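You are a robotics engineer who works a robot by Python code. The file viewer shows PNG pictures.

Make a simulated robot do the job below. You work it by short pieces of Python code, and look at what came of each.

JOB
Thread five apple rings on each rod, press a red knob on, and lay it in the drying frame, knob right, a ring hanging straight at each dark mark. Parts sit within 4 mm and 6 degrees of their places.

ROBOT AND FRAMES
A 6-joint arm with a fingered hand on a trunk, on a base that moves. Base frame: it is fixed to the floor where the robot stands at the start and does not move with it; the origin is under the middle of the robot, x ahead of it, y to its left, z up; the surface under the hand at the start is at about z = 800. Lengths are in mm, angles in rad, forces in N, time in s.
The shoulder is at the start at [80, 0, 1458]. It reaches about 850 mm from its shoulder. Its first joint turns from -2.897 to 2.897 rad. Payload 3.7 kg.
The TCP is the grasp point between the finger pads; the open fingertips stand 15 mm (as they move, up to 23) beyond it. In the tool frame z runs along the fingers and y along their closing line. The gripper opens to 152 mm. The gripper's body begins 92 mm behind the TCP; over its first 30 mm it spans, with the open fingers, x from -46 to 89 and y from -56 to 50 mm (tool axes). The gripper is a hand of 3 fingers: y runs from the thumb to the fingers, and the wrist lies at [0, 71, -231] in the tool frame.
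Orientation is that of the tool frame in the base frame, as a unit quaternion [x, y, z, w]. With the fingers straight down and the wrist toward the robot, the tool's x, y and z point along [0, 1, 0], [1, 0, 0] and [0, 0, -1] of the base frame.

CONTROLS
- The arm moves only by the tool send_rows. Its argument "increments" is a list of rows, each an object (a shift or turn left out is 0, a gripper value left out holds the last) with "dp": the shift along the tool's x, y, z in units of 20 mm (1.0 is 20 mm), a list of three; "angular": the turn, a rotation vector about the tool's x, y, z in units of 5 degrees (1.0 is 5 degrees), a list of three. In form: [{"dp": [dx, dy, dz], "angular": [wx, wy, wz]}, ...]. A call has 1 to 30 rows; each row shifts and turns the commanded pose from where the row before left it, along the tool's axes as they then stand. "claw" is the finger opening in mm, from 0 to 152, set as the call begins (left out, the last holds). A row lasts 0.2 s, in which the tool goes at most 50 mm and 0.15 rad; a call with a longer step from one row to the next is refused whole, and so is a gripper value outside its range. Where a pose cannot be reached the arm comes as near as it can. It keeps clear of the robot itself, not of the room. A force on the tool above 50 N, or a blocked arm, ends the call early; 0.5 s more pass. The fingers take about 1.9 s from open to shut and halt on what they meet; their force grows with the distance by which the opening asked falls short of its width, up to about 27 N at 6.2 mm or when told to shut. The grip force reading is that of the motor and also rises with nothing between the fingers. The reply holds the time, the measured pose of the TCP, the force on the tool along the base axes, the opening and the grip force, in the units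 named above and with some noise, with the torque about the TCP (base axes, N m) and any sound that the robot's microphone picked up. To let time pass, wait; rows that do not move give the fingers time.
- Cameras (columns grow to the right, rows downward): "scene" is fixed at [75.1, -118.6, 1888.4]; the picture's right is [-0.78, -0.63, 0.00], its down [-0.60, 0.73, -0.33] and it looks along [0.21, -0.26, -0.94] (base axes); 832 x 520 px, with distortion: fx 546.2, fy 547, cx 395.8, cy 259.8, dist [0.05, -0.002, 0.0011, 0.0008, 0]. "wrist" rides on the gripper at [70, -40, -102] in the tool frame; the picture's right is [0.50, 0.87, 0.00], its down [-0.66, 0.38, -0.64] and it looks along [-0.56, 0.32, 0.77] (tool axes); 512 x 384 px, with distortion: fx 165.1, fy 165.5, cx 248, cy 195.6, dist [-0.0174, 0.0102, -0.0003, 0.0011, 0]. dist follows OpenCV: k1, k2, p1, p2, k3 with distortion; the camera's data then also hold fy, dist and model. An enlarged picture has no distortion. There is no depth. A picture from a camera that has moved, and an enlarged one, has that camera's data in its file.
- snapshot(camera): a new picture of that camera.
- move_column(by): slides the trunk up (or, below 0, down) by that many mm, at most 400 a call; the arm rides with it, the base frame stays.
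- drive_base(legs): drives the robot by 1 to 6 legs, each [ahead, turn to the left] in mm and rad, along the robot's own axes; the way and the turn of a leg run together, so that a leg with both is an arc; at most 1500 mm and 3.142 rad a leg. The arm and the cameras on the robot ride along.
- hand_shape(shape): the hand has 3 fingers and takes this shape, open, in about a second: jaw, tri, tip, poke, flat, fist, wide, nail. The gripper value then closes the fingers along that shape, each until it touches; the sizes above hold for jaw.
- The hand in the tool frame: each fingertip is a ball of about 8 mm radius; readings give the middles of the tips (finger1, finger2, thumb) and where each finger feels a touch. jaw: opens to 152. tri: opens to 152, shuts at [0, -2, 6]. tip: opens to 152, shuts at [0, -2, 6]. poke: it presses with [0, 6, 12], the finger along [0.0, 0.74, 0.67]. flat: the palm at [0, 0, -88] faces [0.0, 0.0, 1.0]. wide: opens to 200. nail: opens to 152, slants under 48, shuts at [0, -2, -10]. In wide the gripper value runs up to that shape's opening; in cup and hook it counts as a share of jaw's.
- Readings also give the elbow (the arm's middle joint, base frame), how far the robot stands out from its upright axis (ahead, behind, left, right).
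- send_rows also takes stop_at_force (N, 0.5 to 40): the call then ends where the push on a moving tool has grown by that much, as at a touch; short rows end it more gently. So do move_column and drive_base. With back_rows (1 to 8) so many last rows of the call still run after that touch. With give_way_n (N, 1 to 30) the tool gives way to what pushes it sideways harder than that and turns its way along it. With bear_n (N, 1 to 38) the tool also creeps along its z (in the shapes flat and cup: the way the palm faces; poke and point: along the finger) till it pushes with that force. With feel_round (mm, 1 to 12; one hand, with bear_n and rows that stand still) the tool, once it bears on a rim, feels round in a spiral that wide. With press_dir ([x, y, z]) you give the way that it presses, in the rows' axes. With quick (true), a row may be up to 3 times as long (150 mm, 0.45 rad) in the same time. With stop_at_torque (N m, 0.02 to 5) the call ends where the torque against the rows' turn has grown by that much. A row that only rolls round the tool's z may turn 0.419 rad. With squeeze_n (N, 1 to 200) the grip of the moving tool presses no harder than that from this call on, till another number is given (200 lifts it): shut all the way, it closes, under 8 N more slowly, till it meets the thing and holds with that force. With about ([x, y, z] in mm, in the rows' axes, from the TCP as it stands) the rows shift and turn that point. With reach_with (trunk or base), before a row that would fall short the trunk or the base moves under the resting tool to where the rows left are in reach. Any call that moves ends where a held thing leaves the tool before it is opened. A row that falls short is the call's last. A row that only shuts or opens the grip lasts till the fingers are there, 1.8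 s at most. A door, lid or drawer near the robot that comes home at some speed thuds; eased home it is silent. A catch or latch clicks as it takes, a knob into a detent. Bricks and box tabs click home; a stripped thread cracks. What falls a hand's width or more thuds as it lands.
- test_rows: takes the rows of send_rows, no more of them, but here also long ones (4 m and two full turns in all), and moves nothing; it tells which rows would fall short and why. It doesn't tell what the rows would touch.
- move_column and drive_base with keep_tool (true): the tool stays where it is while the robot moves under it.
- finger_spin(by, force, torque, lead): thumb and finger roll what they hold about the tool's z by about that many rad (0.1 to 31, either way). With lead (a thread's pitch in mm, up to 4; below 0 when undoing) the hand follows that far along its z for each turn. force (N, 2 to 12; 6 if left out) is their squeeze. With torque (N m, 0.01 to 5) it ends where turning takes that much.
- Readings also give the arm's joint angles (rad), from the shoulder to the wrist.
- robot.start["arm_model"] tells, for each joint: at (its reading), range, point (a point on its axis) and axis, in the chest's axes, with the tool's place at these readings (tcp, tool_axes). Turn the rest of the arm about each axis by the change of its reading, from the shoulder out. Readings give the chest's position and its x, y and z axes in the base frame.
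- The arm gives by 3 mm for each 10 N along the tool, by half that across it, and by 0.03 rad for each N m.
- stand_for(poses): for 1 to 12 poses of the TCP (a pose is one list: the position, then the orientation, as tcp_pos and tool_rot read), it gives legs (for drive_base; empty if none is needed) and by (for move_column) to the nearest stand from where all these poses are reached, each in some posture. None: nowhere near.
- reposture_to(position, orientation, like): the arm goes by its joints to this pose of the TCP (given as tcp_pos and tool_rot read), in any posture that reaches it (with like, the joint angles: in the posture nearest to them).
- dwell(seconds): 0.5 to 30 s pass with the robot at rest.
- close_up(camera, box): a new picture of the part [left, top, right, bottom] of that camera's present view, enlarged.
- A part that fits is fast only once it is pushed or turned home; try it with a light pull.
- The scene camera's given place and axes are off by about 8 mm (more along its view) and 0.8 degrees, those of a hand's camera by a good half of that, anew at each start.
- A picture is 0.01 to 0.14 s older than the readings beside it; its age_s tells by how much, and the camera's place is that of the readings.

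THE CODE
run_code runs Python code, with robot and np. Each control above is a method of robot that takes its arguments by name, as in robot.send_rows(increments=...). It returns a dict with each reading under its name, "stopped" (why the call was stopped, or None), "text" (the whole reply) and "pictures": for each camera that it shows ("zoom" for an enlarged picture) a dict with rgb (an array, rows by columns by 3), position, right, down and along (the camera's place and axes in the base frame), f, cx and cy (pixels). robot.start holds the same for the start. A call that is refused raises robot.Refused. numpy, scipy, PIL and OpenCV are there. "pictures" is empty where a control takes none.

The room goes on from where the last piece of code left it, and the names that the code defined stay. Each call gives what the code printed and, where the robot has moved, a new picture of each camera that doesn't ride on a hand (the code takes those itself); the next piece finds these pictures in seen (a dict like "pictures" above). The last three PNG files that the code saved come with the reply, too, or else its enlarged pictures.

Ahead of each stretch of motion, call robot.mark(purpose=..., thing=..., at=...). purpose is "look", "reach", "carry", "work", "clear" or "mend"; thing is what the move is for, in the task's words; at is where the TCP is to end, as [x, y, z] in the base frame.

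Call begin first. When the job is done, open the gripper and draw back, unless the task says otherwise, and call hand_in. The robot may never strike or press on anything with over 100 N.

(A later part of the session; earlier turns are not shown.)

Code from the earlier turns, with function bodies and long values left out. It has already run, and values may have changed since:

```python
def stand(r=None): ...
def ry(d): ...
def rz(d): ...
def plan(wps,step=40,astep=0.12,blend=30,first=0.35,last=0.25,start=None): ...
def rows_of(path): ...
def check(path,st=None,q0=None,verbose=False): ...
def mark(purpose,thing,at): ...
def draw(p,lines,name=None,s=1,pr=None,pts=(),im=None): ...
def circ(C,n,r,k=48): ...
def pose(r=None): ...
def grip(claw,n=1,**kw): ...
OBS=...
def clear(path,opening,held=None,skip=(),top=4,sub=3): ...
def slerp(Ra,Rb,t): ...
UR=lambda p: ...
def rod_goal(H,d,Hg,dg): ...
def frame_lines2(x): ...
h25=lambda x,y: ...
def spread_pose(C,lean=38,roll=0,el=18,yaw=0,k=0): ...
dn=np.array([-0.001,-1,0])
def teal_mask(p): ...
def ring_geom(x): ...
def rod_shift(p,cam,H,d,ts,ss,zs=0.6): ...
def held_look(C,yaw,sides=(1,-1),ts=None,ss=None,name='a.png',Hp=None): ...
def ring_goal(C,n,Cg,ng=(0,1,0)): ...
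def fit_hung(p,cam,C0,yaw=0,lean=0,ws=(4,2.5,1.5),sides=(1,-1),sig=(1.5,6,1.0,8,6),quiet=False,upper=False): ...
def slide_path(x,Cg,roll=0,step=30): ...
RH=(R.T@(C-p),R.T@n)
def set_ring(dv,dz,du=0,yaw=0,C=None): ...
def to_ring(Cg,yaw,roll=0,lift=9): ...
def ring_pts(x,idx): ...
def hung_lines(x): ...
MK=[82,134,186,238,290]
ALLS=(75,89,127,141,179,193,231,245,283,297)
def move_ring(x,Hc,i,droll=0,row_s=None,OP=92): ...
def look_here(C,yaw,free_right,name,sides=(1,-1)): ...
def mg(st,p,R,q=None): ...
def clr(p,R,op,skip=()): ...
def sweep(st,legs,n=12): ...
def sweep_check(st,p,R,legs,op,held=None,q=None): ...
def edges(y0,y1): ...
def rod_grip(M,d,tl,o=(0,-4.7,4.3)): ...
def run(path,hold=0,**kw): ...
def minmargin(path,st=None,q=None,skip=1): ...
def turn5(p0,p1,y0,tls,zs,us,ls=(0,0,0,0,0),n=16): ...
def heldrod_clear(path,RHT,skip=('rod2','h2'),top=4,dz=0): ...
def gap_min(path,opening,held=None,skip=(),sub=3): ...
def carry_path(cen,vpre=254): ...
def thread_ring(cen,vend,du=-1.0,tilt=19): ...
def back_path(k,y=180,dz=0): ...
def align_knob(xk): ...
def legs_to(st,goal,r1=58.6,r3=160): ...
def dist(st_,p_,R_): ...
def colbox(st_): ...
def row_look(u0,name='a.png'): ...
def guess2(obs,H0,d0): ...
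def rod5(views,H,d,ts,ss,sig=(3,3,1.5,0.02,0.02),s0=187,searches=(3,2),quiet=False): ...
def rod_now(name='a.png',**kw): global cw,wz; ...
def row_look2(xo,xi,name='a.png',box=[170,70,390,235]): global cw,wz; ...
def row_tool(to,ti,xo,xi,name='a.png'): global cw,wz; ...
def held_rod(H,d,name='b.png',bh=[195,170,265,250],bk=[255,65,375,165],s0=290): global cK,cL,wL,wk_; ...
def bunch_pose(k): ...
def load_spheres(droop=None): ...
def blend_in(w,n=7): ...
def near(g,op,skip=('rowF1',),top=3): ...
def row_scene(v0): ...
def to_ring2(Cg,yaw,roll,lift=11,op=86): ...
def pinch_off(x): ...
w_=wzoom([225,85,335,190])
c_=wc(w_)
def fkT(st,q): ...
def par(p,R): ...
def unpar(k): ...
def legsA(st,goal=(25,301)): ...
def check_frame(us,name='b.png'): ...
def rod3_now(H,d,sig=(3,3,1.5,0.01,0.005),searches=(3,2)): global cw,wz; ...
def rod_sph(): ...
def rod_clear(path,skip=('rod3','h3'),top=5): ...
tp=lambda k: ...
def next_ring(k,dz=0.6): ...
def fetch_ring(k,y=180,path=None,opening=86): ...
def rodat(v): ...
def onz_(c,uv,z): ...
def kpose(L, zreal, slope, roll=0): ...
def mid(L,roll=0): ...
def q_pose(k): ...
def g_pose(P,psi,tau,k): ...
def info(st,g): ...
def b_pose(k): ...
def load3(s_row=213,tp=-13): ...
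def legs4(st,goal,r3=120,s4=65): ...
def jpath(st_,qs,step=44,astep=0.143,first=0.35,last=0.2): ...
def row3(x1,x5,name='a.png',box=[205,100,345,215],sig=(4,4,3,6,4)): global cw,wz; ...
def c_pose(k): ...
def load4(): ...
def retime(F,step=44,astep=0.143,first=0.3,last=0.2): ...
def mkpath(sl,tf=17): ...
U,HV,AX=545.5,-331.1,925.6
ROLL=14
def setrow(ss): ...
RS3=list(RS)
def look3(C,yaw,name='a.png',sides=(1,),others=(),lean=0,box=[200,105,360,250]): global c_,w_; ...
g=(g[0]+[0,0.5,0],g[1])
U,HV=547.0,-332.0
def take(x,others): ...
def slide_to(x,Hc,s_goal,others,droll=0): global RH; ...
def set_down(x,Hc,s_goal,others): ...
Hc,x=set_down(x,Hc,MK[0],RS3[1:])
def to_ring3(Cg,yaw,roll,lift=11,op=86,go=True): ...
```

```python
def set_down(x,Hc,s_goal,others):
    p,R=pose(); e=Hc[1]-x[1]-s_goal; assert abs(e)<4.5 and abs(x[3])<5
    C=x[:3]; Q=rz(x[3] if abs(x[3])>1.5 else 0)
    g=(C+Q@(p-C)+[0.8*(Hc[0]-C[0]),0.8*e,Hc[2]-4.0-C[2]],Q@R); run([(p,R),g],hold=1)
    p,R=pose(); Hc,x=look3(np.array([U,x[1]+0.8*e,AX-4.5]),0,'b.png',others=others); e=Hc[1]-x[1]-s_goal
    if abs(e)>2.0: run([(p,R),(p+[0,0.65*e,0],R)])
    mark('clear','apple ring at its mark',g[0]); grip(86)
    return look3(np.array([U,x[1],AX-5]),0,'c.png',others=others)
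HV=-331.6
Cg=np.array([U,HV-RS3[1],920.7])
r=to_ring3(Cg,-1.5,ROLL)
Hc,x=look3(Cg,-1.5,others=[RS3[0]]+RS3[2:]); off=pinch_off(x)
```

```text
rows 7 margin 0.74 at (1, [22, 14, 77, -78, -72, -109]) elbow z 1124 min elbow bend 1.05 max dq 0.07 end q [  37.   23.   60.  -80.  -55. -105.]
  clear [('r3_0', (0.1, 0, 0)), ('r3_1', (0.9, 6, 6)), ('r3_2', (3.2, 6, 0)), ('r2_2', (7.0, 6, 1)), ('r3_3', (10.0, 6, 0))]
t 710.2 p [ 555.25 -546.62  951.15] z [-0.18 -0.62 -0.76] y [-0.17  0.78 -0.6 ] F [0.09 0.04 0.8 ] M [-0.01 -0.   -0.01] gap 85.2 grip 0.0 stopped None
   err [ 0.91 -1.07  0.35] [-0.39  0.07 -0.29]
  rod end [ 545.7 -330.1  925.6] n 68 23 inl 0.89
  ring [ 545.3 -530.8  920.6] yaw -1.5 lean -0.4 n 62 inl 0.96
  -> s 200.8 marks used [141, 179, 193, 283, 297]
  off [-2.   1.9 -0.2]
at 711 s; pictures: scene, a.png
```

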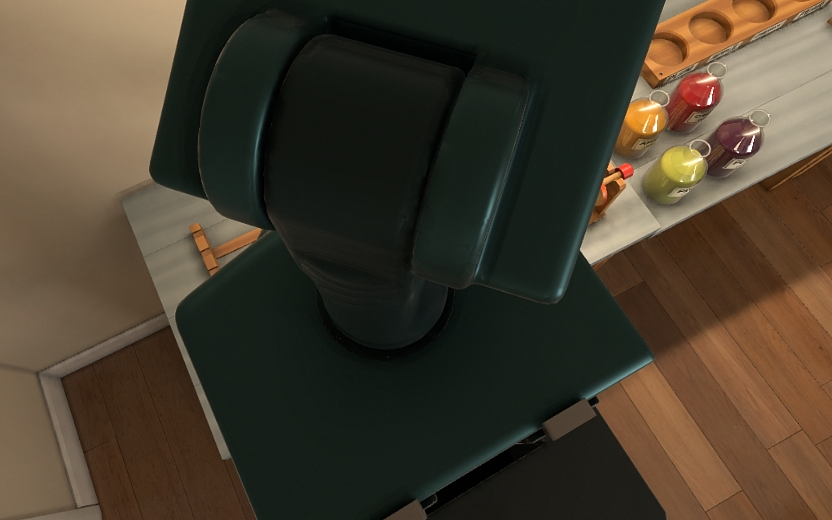

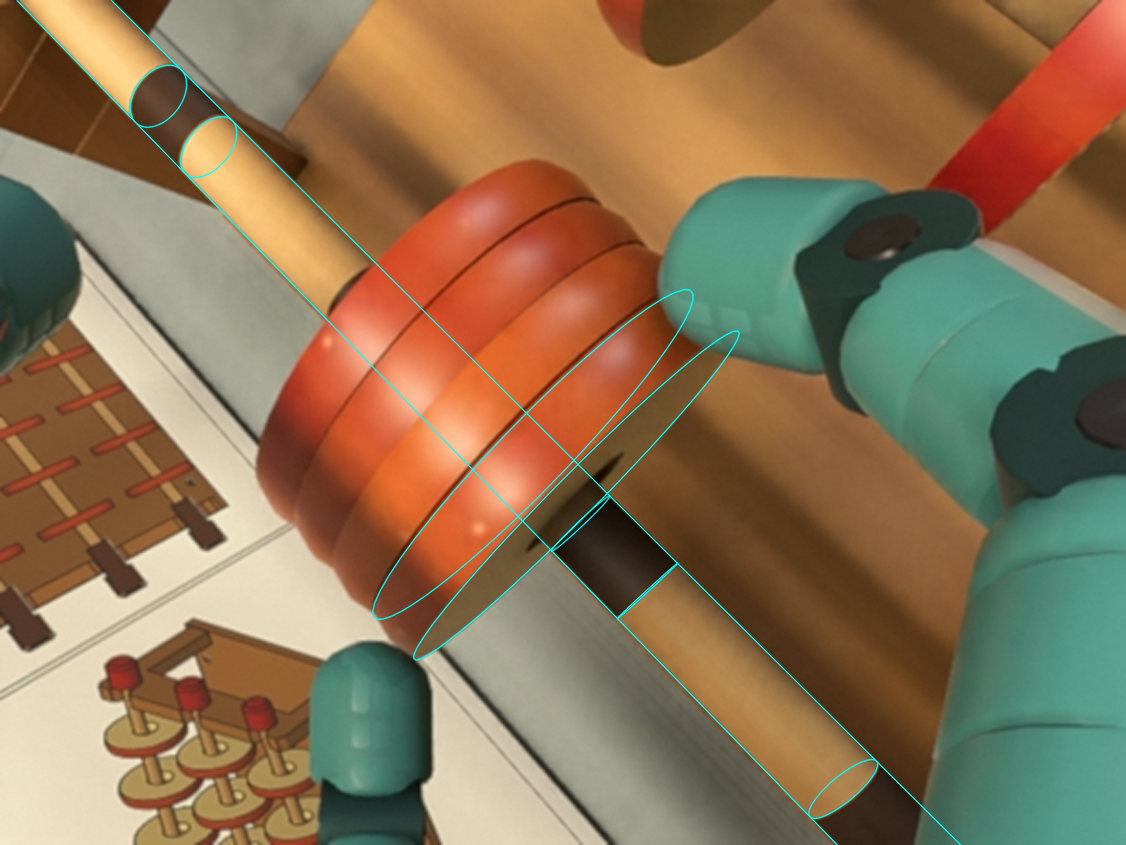

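```python
p,R=pose(); run([(p,R),(p+[-1.7,2.3,0],R)],hold=1)
oth=[RS3[0]]+RS3[2:]
Hc,x=look3(x[:3],x[3],others=oth); off=pinch_off(x)
if -1.8<off[1]<0.9 and abs(off[0])<2:
    Hc,x=take(x,oth)
    Hc,x=slide_to(x,Hc,MK[1]-0.6,oth)
```

```text
t 713.3 p [ 554.12 -543.87  951.15] z [-0.18 -0.63 -0.76] y [-0.17  0.78 -0.6 ] F [-0.18 -0.08  0.4 ] M [ 0.    0.   -0.04] gap 85.2 grip 0.1 stopped None
   err [1.63 1.27 0.01] [-0.01 -0.16  0.09]
  rod end [ 546.  -330.6  925.6] n 66 23 inl 0.86
  ring [ 545.6 -531.4  920.8] yaw -1.4 lean -0.5 n 59 inl 0.91
  -> s 200.7 marks used [141, 179, 193, 283, 297]
  off [-0.7 -1.4 -0. ]
t 715.5 p [ 554.36 -543.61  951.11] z [-0.18 -0.62 -0.76] y [-0.17  0.78 -0.6 ] F [ 0.57 -0.3   0.3 ] M [-0.01 -0.01  0.03] gap 73.2 grip 0.1 stopped None
   mean force: [-0.03, 0.3, 0.34] | touch: [[32.9, 23.5, 6.6], [-33.3, 23.1, 7.8], -]
   tips [[39.9, 23.4, 5.9], [-38.3, 23.6, 6.2], [-0.4, -42.7, 5.0]]
  rod end [ 546.5 -330.6  925.4] n 66 23 inl 0.87
  ring [ 546.1 -531.8  920.9] yaw -1.7 lean -0.5 n 49 inl 0.94
  -> s 201.2 marks used [141, 179, 193, 283, 297]
rows 6 margin 0.84 at (6, [28, 17, 71, -79, -67, -107]) elbow z 1131 min elbow bend 1.05 max dq 0.06 end q [  28.   17.   71.  -79.  -67. -107.]
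t 720.1 p [ 553.9  -476.53  954.57] z [-0.2  -0.62 -0.76] y [-0.14  0.79 -0.6 ] F [ 0.58  0.68 -0.5 ] M [-0.05  0.01  0.01] gap 70.3 grip 0.0 stopped None
   mean force: [-0.09, 0.8, -0.15] | touch: [[31.7, 23.4, 7.2], [-33.3, 22.8, 7.7], -]
   err [-0.97 -1.44 -0.98] [ 0.08 -0.03 -0.11]
  rod end [ 548.1 -330.6  925.6] n 66 16 inl 0.72
  ring [ 546.5 -464.9  924. ] yaw -0.1 lean -0.3 n 51 inl 0.89
  -> s 134.2 marks used [89, 127, 179, 193]
at 721 s; pictures: scene, a.png, b.png
```

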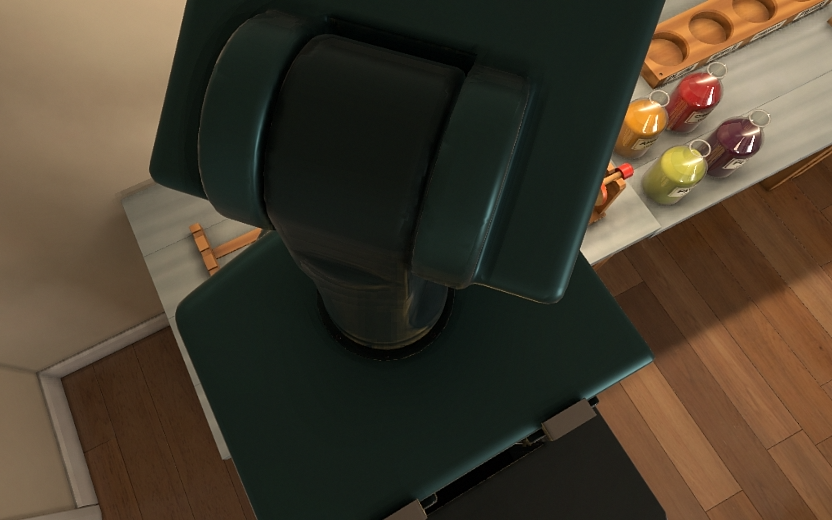

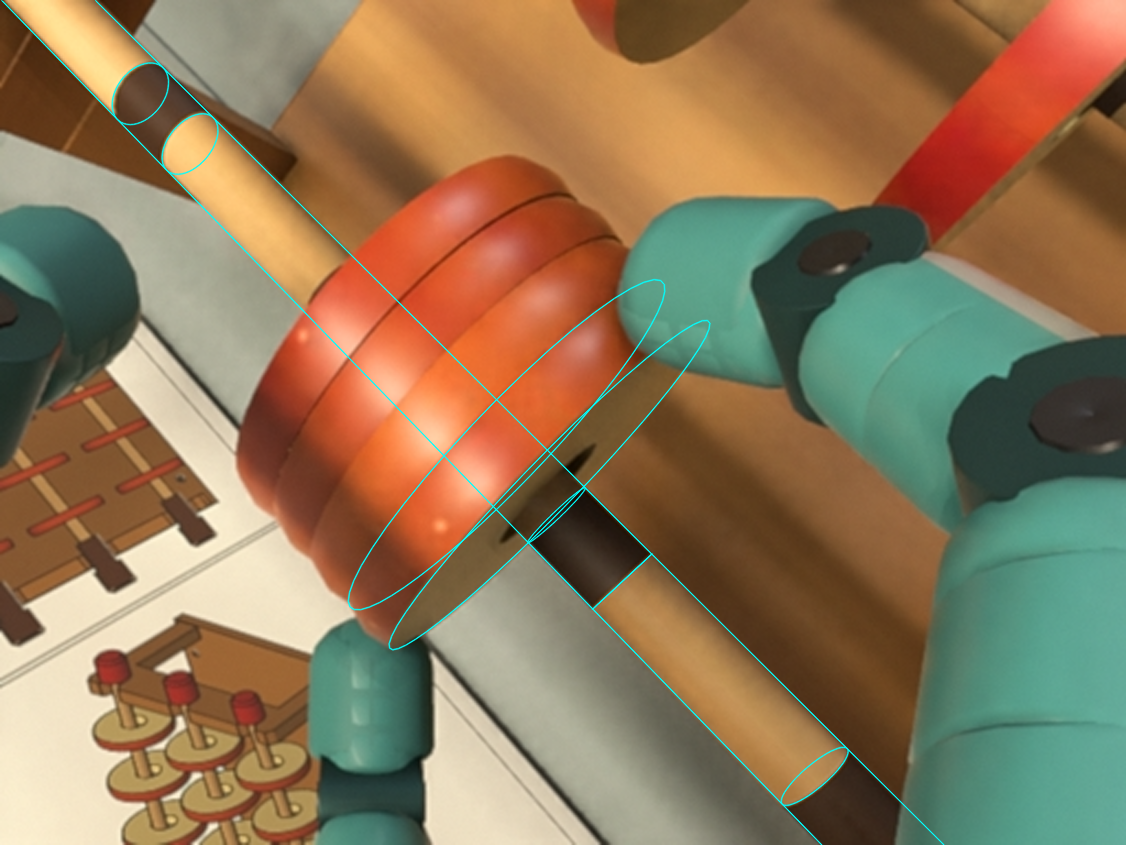

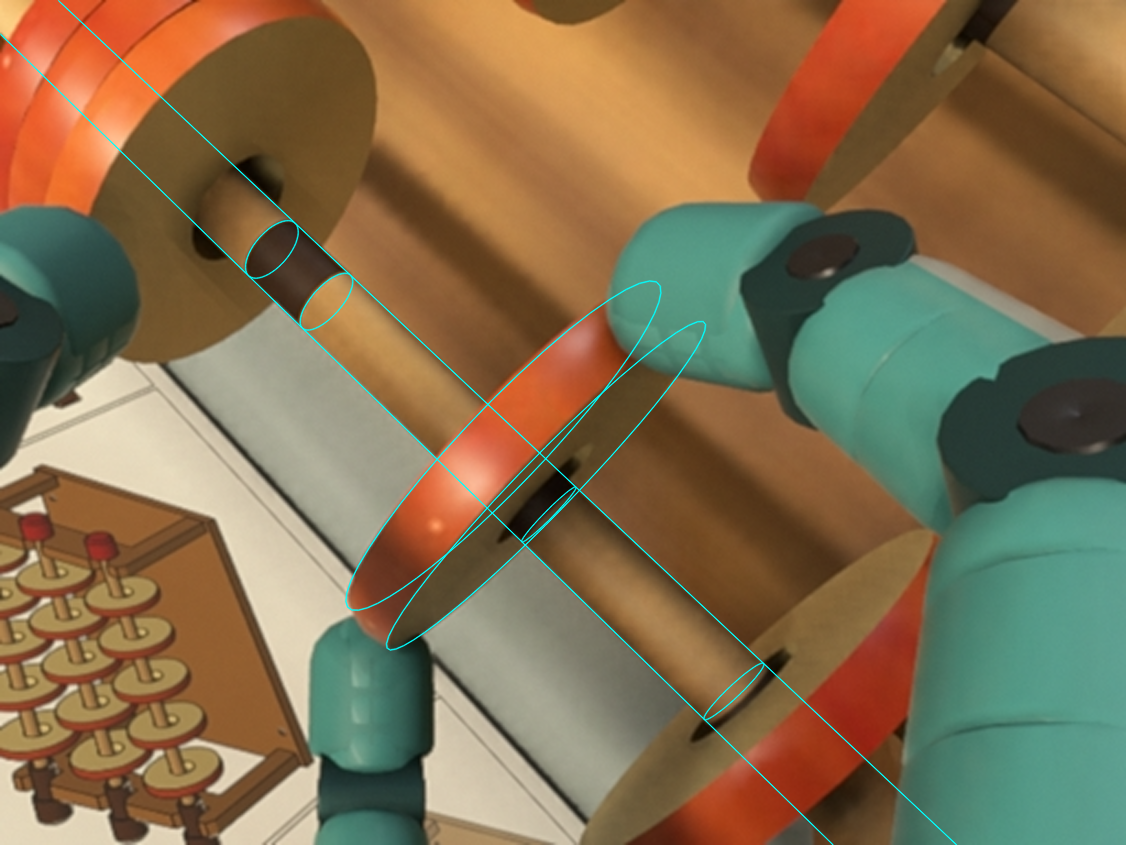

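```python
Hc,x=set_down(x,Hc,MK[1],oth)
RS3[1]=Hc[1]-x[1]; RS3[2:]=[210.4,219.8,229.2]; U,HV=546.4,-330.6; setrow(RS3)
Cg=np.array([545.6,-330.3-RS3[2],920.7])
r=to_ring3(Cg,-1.5,ROLL)
oth=RS3[:2]+RS3[3:]
Hc,x=look3(Cg,-1.5,others=oth); off=pinch_off(x)
```

```text
t 721.1 p [ 554.82 -476.57  952.32] z [-0.2  -0.62 -0.76] y [-0.14  0.79 -0.6 ] F [-0.04 -0.67  0.7 ] M [-0.01  0.02 -0.01] gap 70.1 grip 0.1 stopped None
   touch: [[32.1, 22.6, 6.6], [-32.8, 23.8, 7.9], -]
   err [-1.04 -0.62  0.48] [ 0.    0.02 -0.04]
  rod end [ 547.4 -330.6  925.6] n 68 15 inl 0.77
  ring [ 547.2 -465.   921.2] yaw 0.3 lean -0.7 n 49 inl 0.87
  -> s 134.4 marks used [89, 127, 179, 193]
t 723.9 p [ 554.67 -476.68  952.36] z [-0.2  -0.62 -0.76] y [-0.14  0.79 -0.6 ] F [0.25 1.2  0.3 ] M [-0.03 -0.03 -0.01] gap 85.0 grip 0.0 stopped None
   mean force: [-0.12, 0.01, 0.07]
   tips [[43.0, 25.6, 6.8], [-44.1, 24.9, 5.1], [0.1, -50.8, 6.4]]
  rod end [ 547.1 -330.8  925.6] n 68 10 inl 0.75
  ring [ 547.  -464.1  920.6] yaw 0.3 lean -0.4 n 63 inl 0.93
  -> s 133.4 marks used [89, 127, 179, 193]
rows 6 margin 0.86 at (1, [28, 17, 71, -78, -66, -108]) elbow z 1132 min elbow bend 1.03 max dq 0.07 end q [  38.   24.   59.  -81.  -54. -104.]
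  clear [('r3_2', (0.1, 5, 6)), ('r3_1', (0.9, 0, 0)), ('r3_3', (3.7, 5, 0)), ('r2_2', (6.1, 5, 1)), ('r2_1', (9.6, 0, 0))]
t 726.4 p [ 553.63 -554.46  951.38] z [-0.18 -0.62 -0.77] y [-0.17  0.79 -0.59] F [-0.34 -0.47  0.1 ] M [ 0.04 -0.02 -0.02] gap 85.8 grip 0.0 stopped None
   err [ 0.3  -0.89  1.01] [0.16 0.29 0.13]
  rod end [ 546.2 -330.2  925.2] n 82 20 inl 0.88
  ring [ 546.1 -540.3  920.8] yaw -1.5 lean -0.3 n 58 inl 0.92
  -> s 210.2 marks used [179, 193, 283, 297]
  off [ 0.3  0.3 -0.3]
at 726 s; pictures: scene, b.png, c.png, a.png
```

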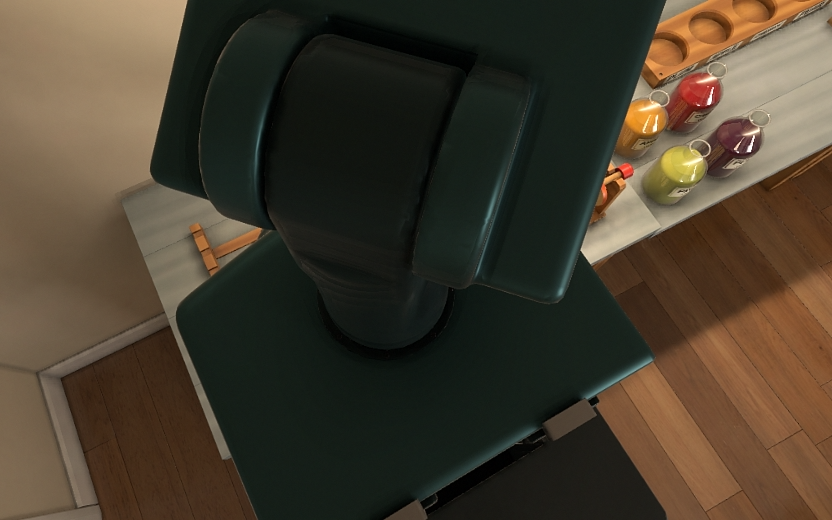

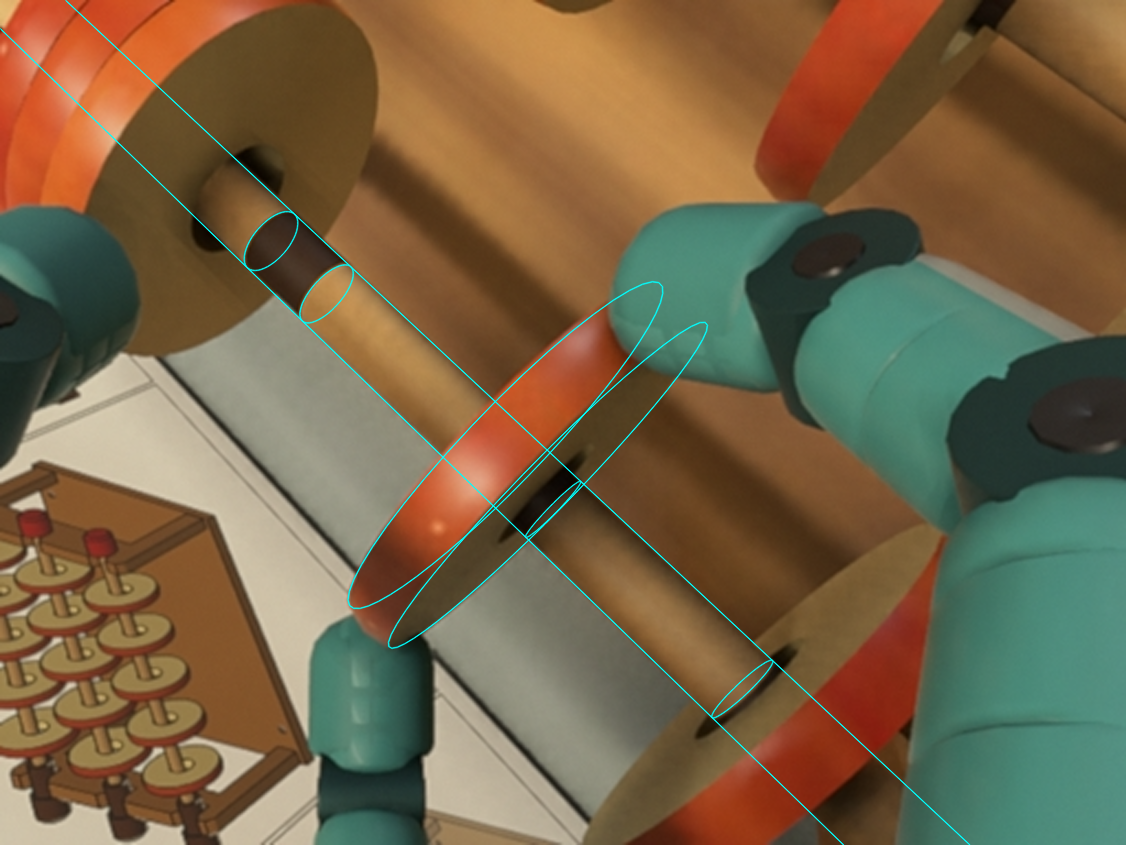

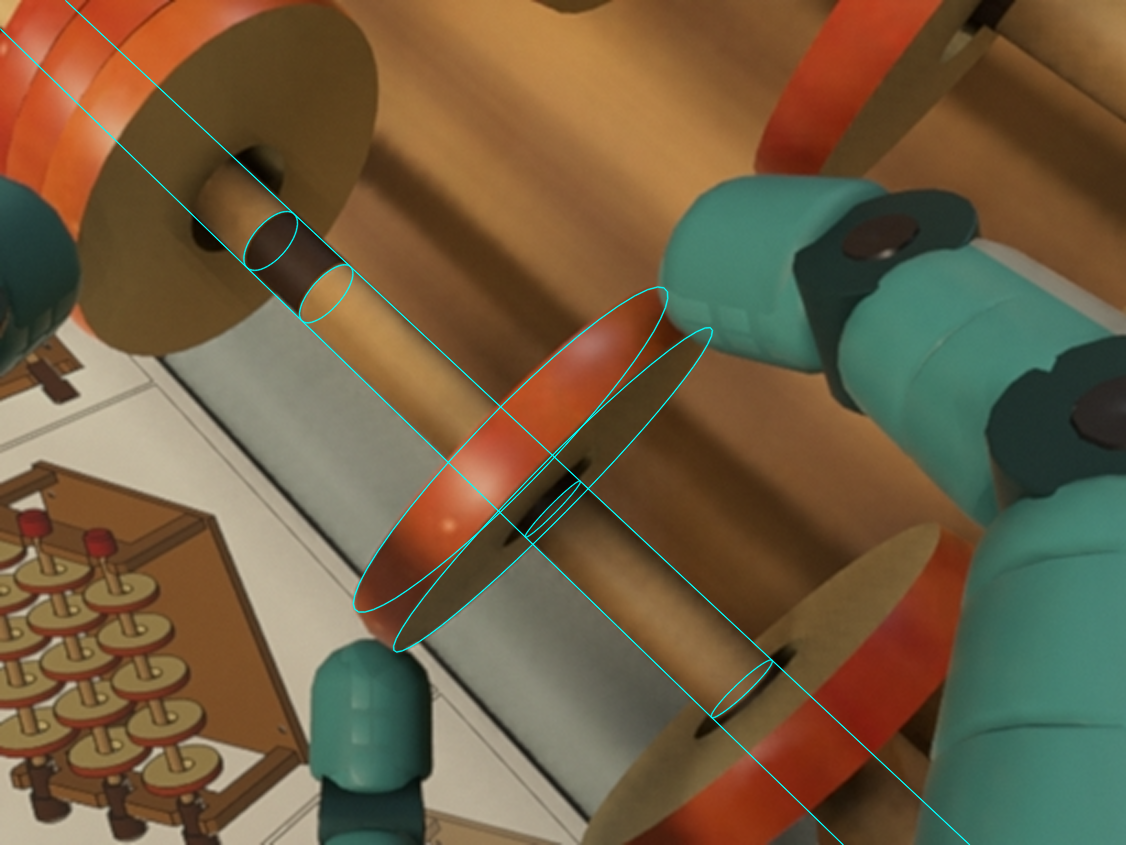

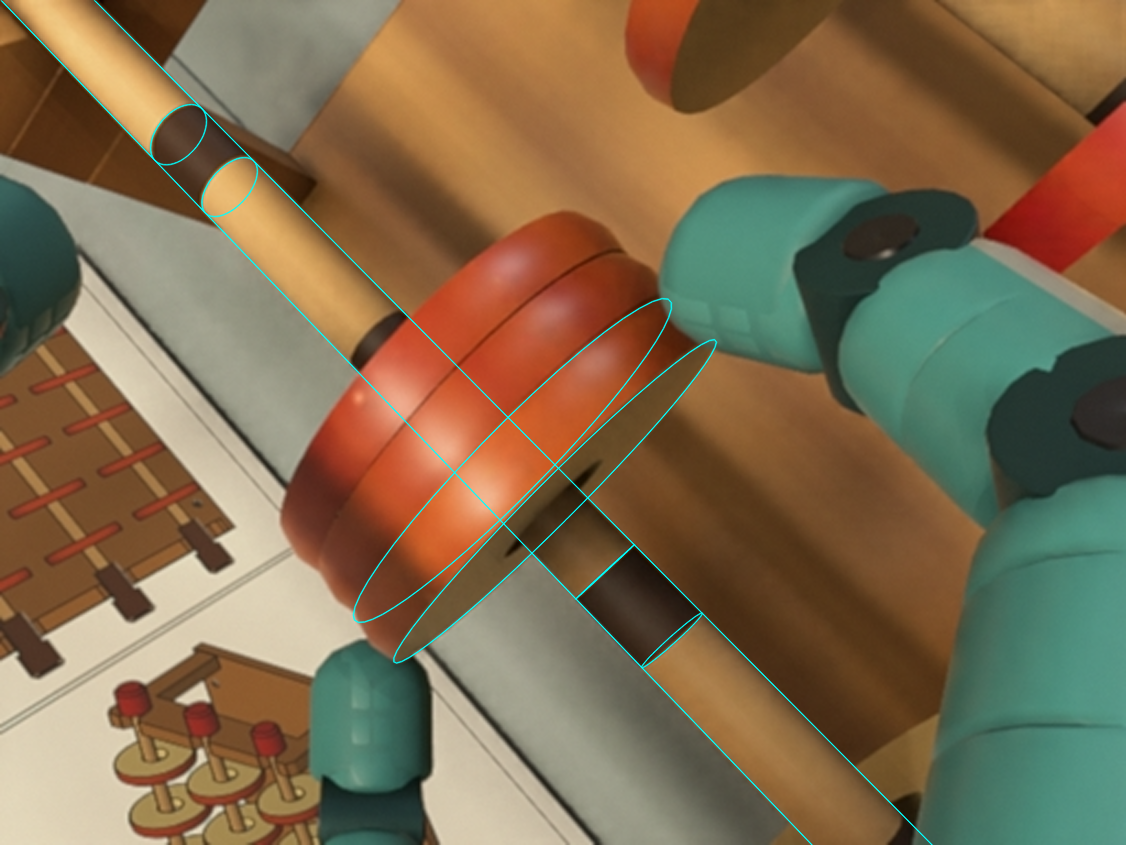

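```python
Hc,x=take(x,oth)
Hc,x=slide_to(x,Hc,MK[2]-0.3,oth)
```

```text
t 727.7 p [ 553.74 -554.39  951.55] z [-0.18 -0.62 -0.77] y [-0.18  0.79 -0.59] F [0.6  0.37 0.3 ] M [-0.02 -0.02  0.  ] gap 70.3 grip 0.0 stopped None
   mean force: [0.22, -0.03, 0.22] | touch: [[32.9, 24.0, 8.3], [-32.7, 24.1, 7.5], -]
   tips [[38.7, 22.7, 6.8], [-39.3, 23.4, 5.7], [0.3, -41.0, 5.8]]
  rod end [ 545.4 -330.9  925.3] n 82 20 inl 0.83
  ring [ 545.1 -541.2  920.7] yaw -0.2 lean -0.4 n 50 inl 0.91
  -> s 210.3 marks used [179, 193, 283, 297]
rows 4 margin 1.00 at (4, [35, 21, 65, -78, -58, -108]) elbow z 1142 min elbow bend 1.03 max dq 0.04 end q [  35.   21.   65.  -78.  -58. -108.]
t 729.1 p [ 554.26 -529.78  955.46] z [-0.18 -0.62 -0.77] y [-0.17  0.78 -0.59] F [ 0.92 -0.37 -0.4 ] M [0.01 0.01 0.  ] gap 71.0 grip 0.1 stopped None
   mean force: [0.28, 0.37, 0.18] | touch: [[31.3, 22.9, 8.1], [-32.1, 23.1, 6.8], -]
   err [1.11 0.1  0.31] [-0.02 -0.05  0.16]
  rod end [ 546.2 -331.2  925.9] n 56 15 inl 0.74
  ring [ 543.3 -517.7  924.5] yaw -1.6 lean -0.5 n 48 inl 0.89
  -> s 186.5 marks used [141, 179, 283]
at 729 s; pictures: scene, a.png, b.png
```

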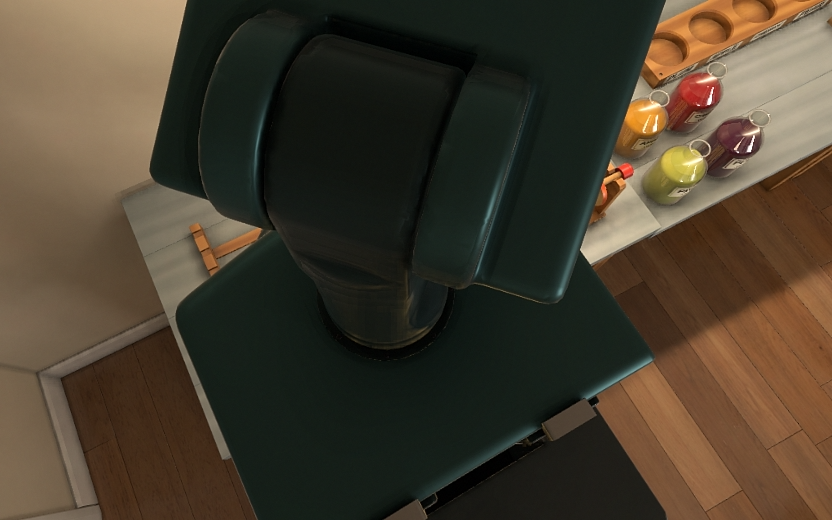

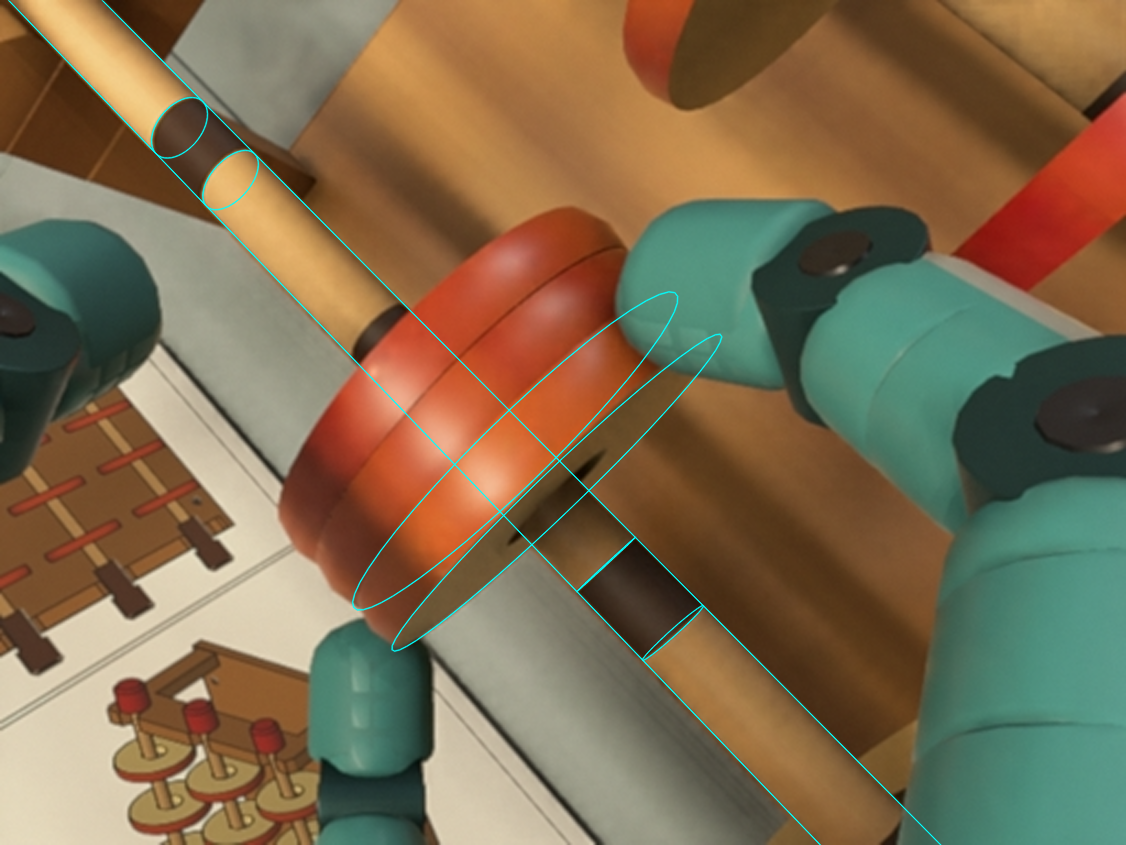

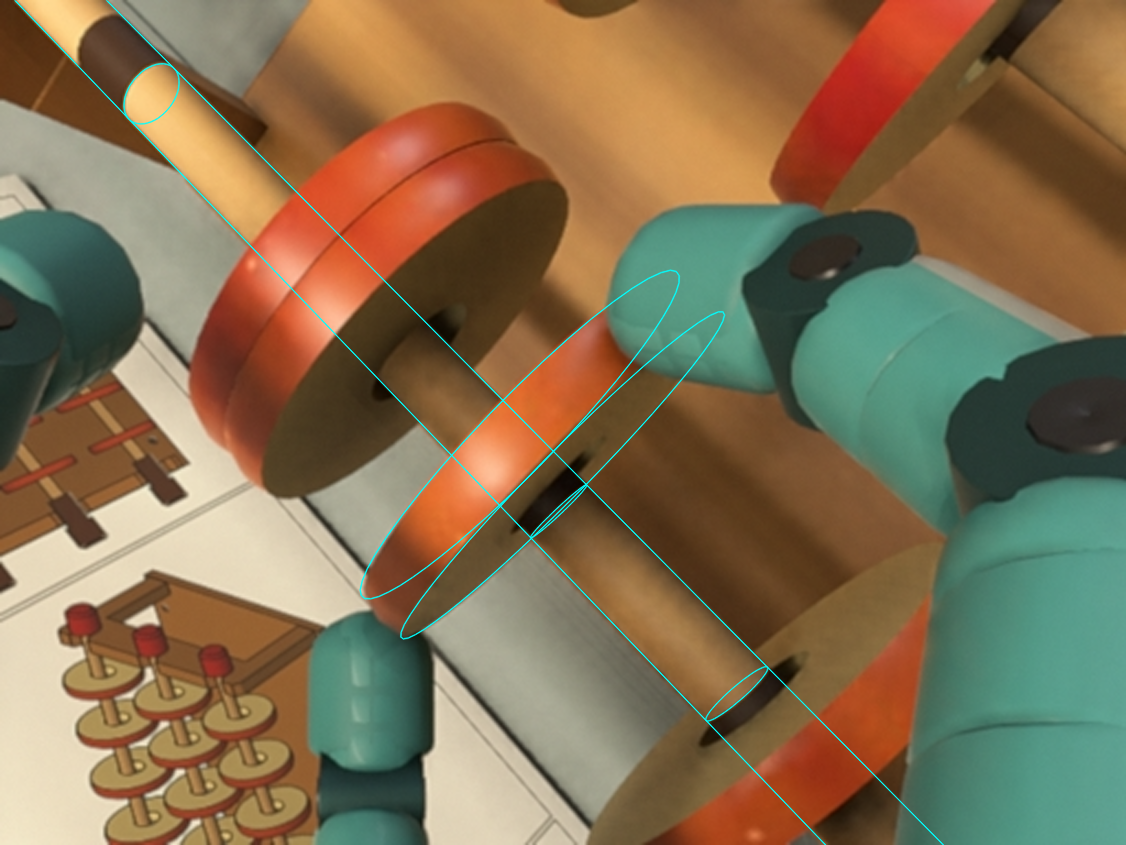

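```python
Hc,x=set_down(x,Hc,MK[2],oth)
RS3[2]=Hc[1]-x[1]; RS3[3:]=[219.7,229.1]; U,HV=546.0,-330.6; setrow(RS3)
ROLL=13
Cg=np.array([545.6,-330.2-RS3[3],920.7])
r=to_ring3(Cg,-0.8,ROLL,lift=7)
oth=RS3[:3]+RS3[4:]
Hc,x=look3(Cg,-1.0,others=oth); off=pinch_off(x)
```

```text
t 730.0 p [ 556.27 -529.59  953.32] z [-0.2  -0.62 -0.76] y [-0.15  0.79 -0.6 ] F [-0.17  0.14  4.  ] M [0.05 0.06 0.02] gap 70.7 grip 0.1 stopped None
   touch: [[32.9, 23.3, 8.2], [-29.9, 22.3, 6.8], -]
   err [0.12 0.35 1.21] [-0.17  0.15 -0.26]
  rod end [ 546.9 -330.9  925. ] n 54 15 inl 0.61
  ring [ 546.2 -517.3  921.1] yaw 0.6 lean -0.5 n 50 inl 0.89
  -> s 186.3 marks used [141, 179, 283]
t 732.0 p [ 556.44 -529.44  953.12] z [-0.2  -0.61 -0.76] y [-0.15  0.79 -0.6 ] F [-1.01 -0.43 -0.7 ] M [-0.04  0.01 -0.01] gap 85.2 grip 0.1 stopped None
   mean force: [-0.38, 0.2, 1.45]
   tips [[43.3, 24.1, 5.4], [-45.5, 25.6, 4.6], [-0.2, -50.7, 6.3]]
  rod end [ 546.6 -331.   926. ] n 54 13 inl 0.61
  ring [ 547.7 -517.1  920.7] yaw 1.5 lean -0.3 n 62 inl 0.88
  -> s 186.2 marks used [141, 179, 283]
rows 4 margin 0.97 at (4, [39, 25, 57, -81, -54, -103]) elbow z 1145 min elbow bend 1.00 max dq 0.05 end q [  39.   25.   57.  -81.  -54. -103.]
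  clear [('r3_2', (-0.2, 0, 0)), ('r3_3', (0.5, 3, 6)), ('r3_4', (3.7, 3, 0)), ('r2_2', (8.5, 3, 1)), ('r2_3', (15.4, 3, 0))]
t 733.5 p [ 553.56 -563.46  950.76] z [-0.17 -0.62 -0.77] y [-0.14  0.79 -0.6 ] F [ 0.5   0.87 -0.4 ] M [-0.02 -0.01  0.03] gap 85.6 grip 0.1 stopped None
   err [ 2.1  -0.03 -1.15] [-0.03 -0.15 -0.23]
  rod end [ 545.8 -331.4  925.6] n 79 15 inl 0.8
  ring [ 545.4 -550.6  920.7] yaw -0.2 lean -0.5 n 63 inl 0.9
  -> s 219.2 marks used [193, 283, 297]
  off [-1.1 -1.1  0.4]
at 735 s; pictures: scene, b.png, c.png, a.png
```

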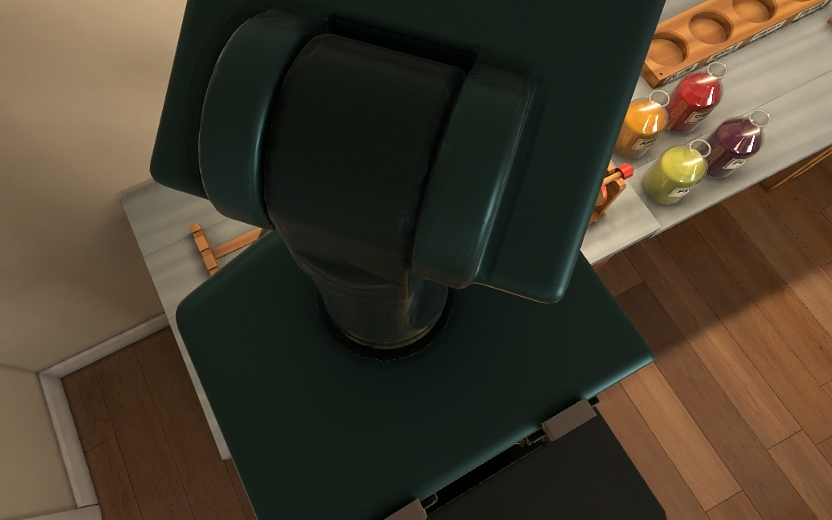

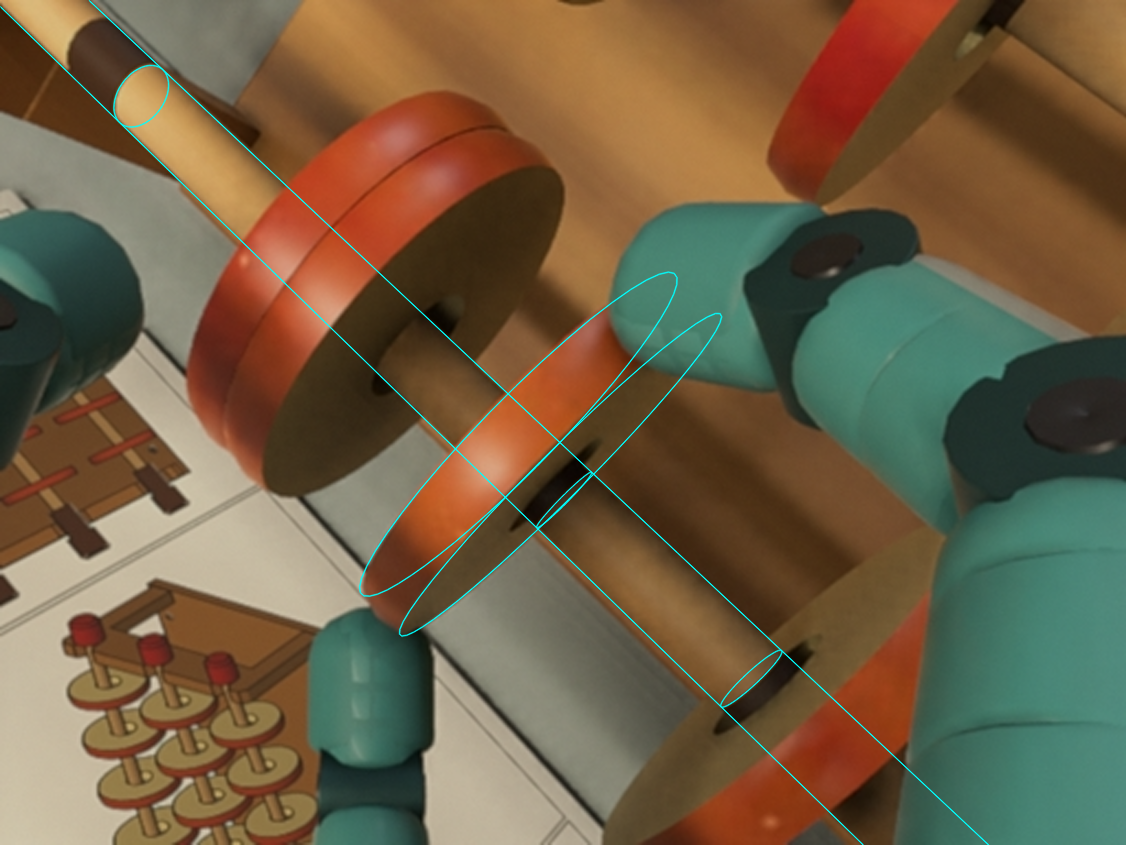

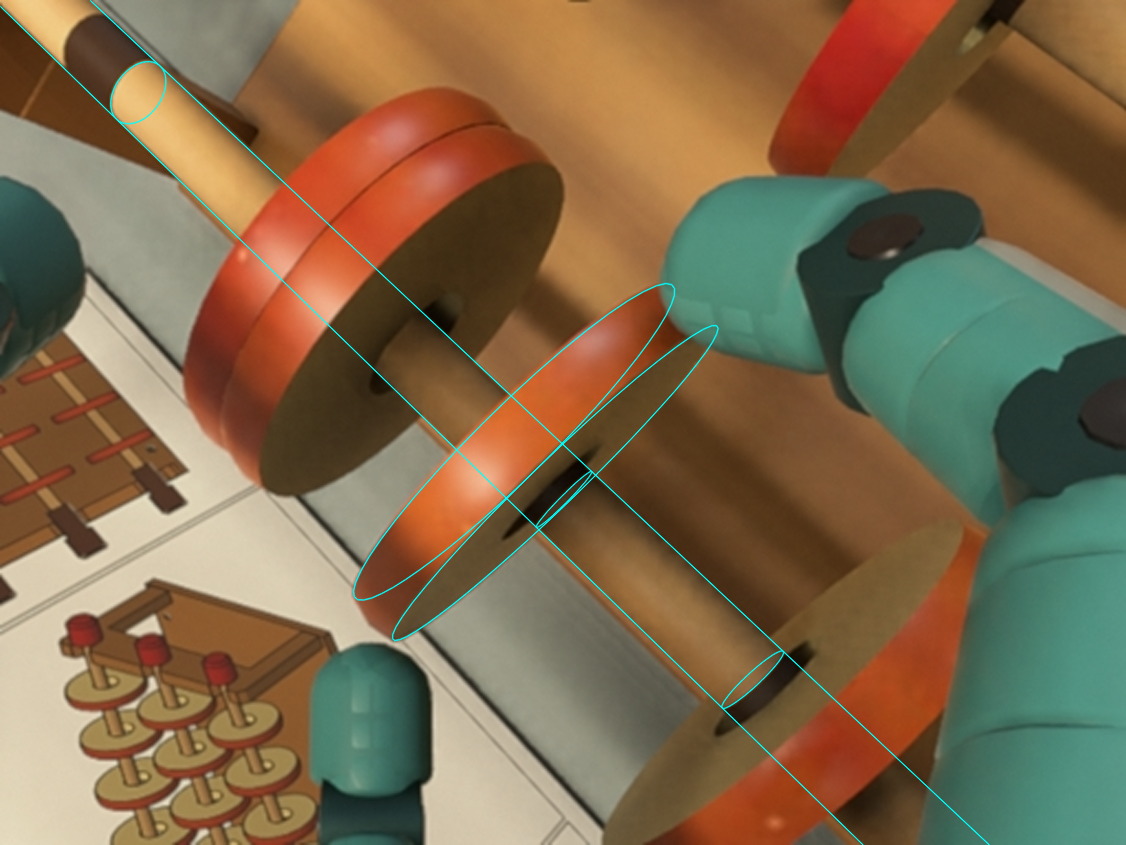

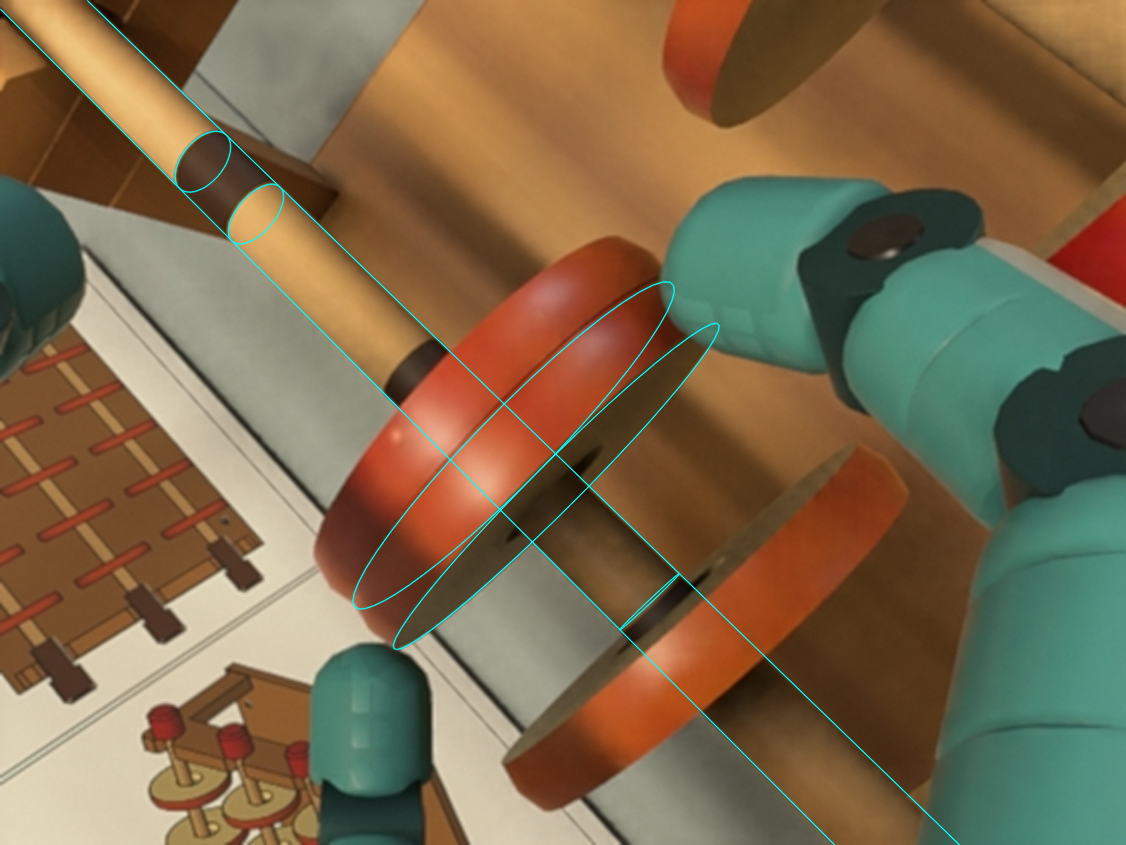

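```python
Hc,x=take(x,oth)
p,R=pose(); C=x[:3].copy(); RH=R.T@(C-p); U=545.9
Cg=np.array([U+0.5,Hc[1]-280.3,AX-1.8]); wps=[]
for t in (0.0,0.25,0.5,0.75,1.0):
    Qt=ry(-4*t)@rz(x[3]*min(1,2*t)); Ct=np.array([C[0]+(Cg[0]-C[0])*min(1,t*2+0.5),C[1]-2+(Cg[1]-C[1]+2)*t,Cg[2]]); wps.append((Ct+Qt@(p-C),Qt@R))
path=plan(wps,step=13,blend=2,first=0.3,last=0.15); check(path); clear(path,70,skip=('r3_3','r3_4'),top=4); print(max(dist(stand(),*w_) for w_ in path))
t=robot.test_rows(increments=rows_of(path))['text']; assert t.startswith('every'),t
mark('work','fifth apple ring to its dark mark',path[-1][0]); r=run(path,hold=2)
p,R=pose(); oth=RS3[:3]+[290]
Hc,x=look3(p+R@RH,0,'b.png',others=oth)
x5=fit_hung(w_,c_,[U,x[1]-9.4,AX-5],sides=(-1,),upper=True,ws=(3,2,1.5),sig=(1.5,3,1,5,4)); print('ring 5 s',Hc[1]-x5[1])
draw(w_,hung_lines(x5)+[circ(Hc+dn*s_,dn,6) for s_ in ALLS[4:]],'c.png',2.2)
```

```text
t 735.9 p [ 553.96 -563.48  950.71] z [-0.17 -0.62 -0.77] y [-0.14  0.79 -0.6 ] F [-0.07 -0.35  0.9 ] M [ 0.01 -0.01  0.  ] gap 72.4 grip 4.2 stopped None
   mean force: [-0.11, -0.11, 0.14] | touch: [[32.7, 23.1, 7.2], [-33.1, 23.2, 7.0], -]
   tips [[39.4, 23.4, 6.0], [-38.5, 23.3, 5.6], [0.2, -41.8, 5.2]]
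  rod end [ 546.2 -331.1  925.7] n 80 15 inl 0.81
  ring [ 548.1 -551.3  920.7] yaw -0.6 lean -0.7 n 52 inl 0.91
  -> s 220.3 marks used [193, 283, 297]
rows 8 margin 0.73 at (8, [45, 34, 44, -86, -46, -93]) elbow z 1154 min elbow bend 0.76 max dq 0.05 end q [ 45.  34.  44. -86. -46. -93.]
  clear [('r2_3', (9.3, 4, 1)), ('r3_2', (11.3, 0, 1)), ('r2_4', (13.3, 7, 0)), ('r2_2', (14.9, 0, 1))]
587
t 739.0 p [ 549.53 -623.38  953.83] z [-0.12 -0.62 -0.78] y [-0.1   0.79 -0.61] F [0.59 0.15 1.4 ] M [ 0.06  0.01 -0.01] gap 71.5 grip 0.1 stopped None
   mean force: [0.5, 0.2, 1.09] | touch: [[31.8, 22.6, 7.6], [-32.7, 22.9, 6.7], -]
   err [-1.32  0.57 -0.75] [ 0.12 -0.02  0.29]
  rod end [ 546.5 -331.7  925.6] n 54 10 inl 0.9
  ring [ 543.7 -610.6  923.4] yaw 0.3 lean -0.1 n 51 inl 0.93
  -> s 279.0 marks used [231, 245]
  ring [ 546.4 -619.1  920.7] yaw -1.6 lean 1.7 n 37 inl 0.95
ring 5 s 287.44376140750967
at 740 s; pictures: scene, a.png, b.png, c.png
```

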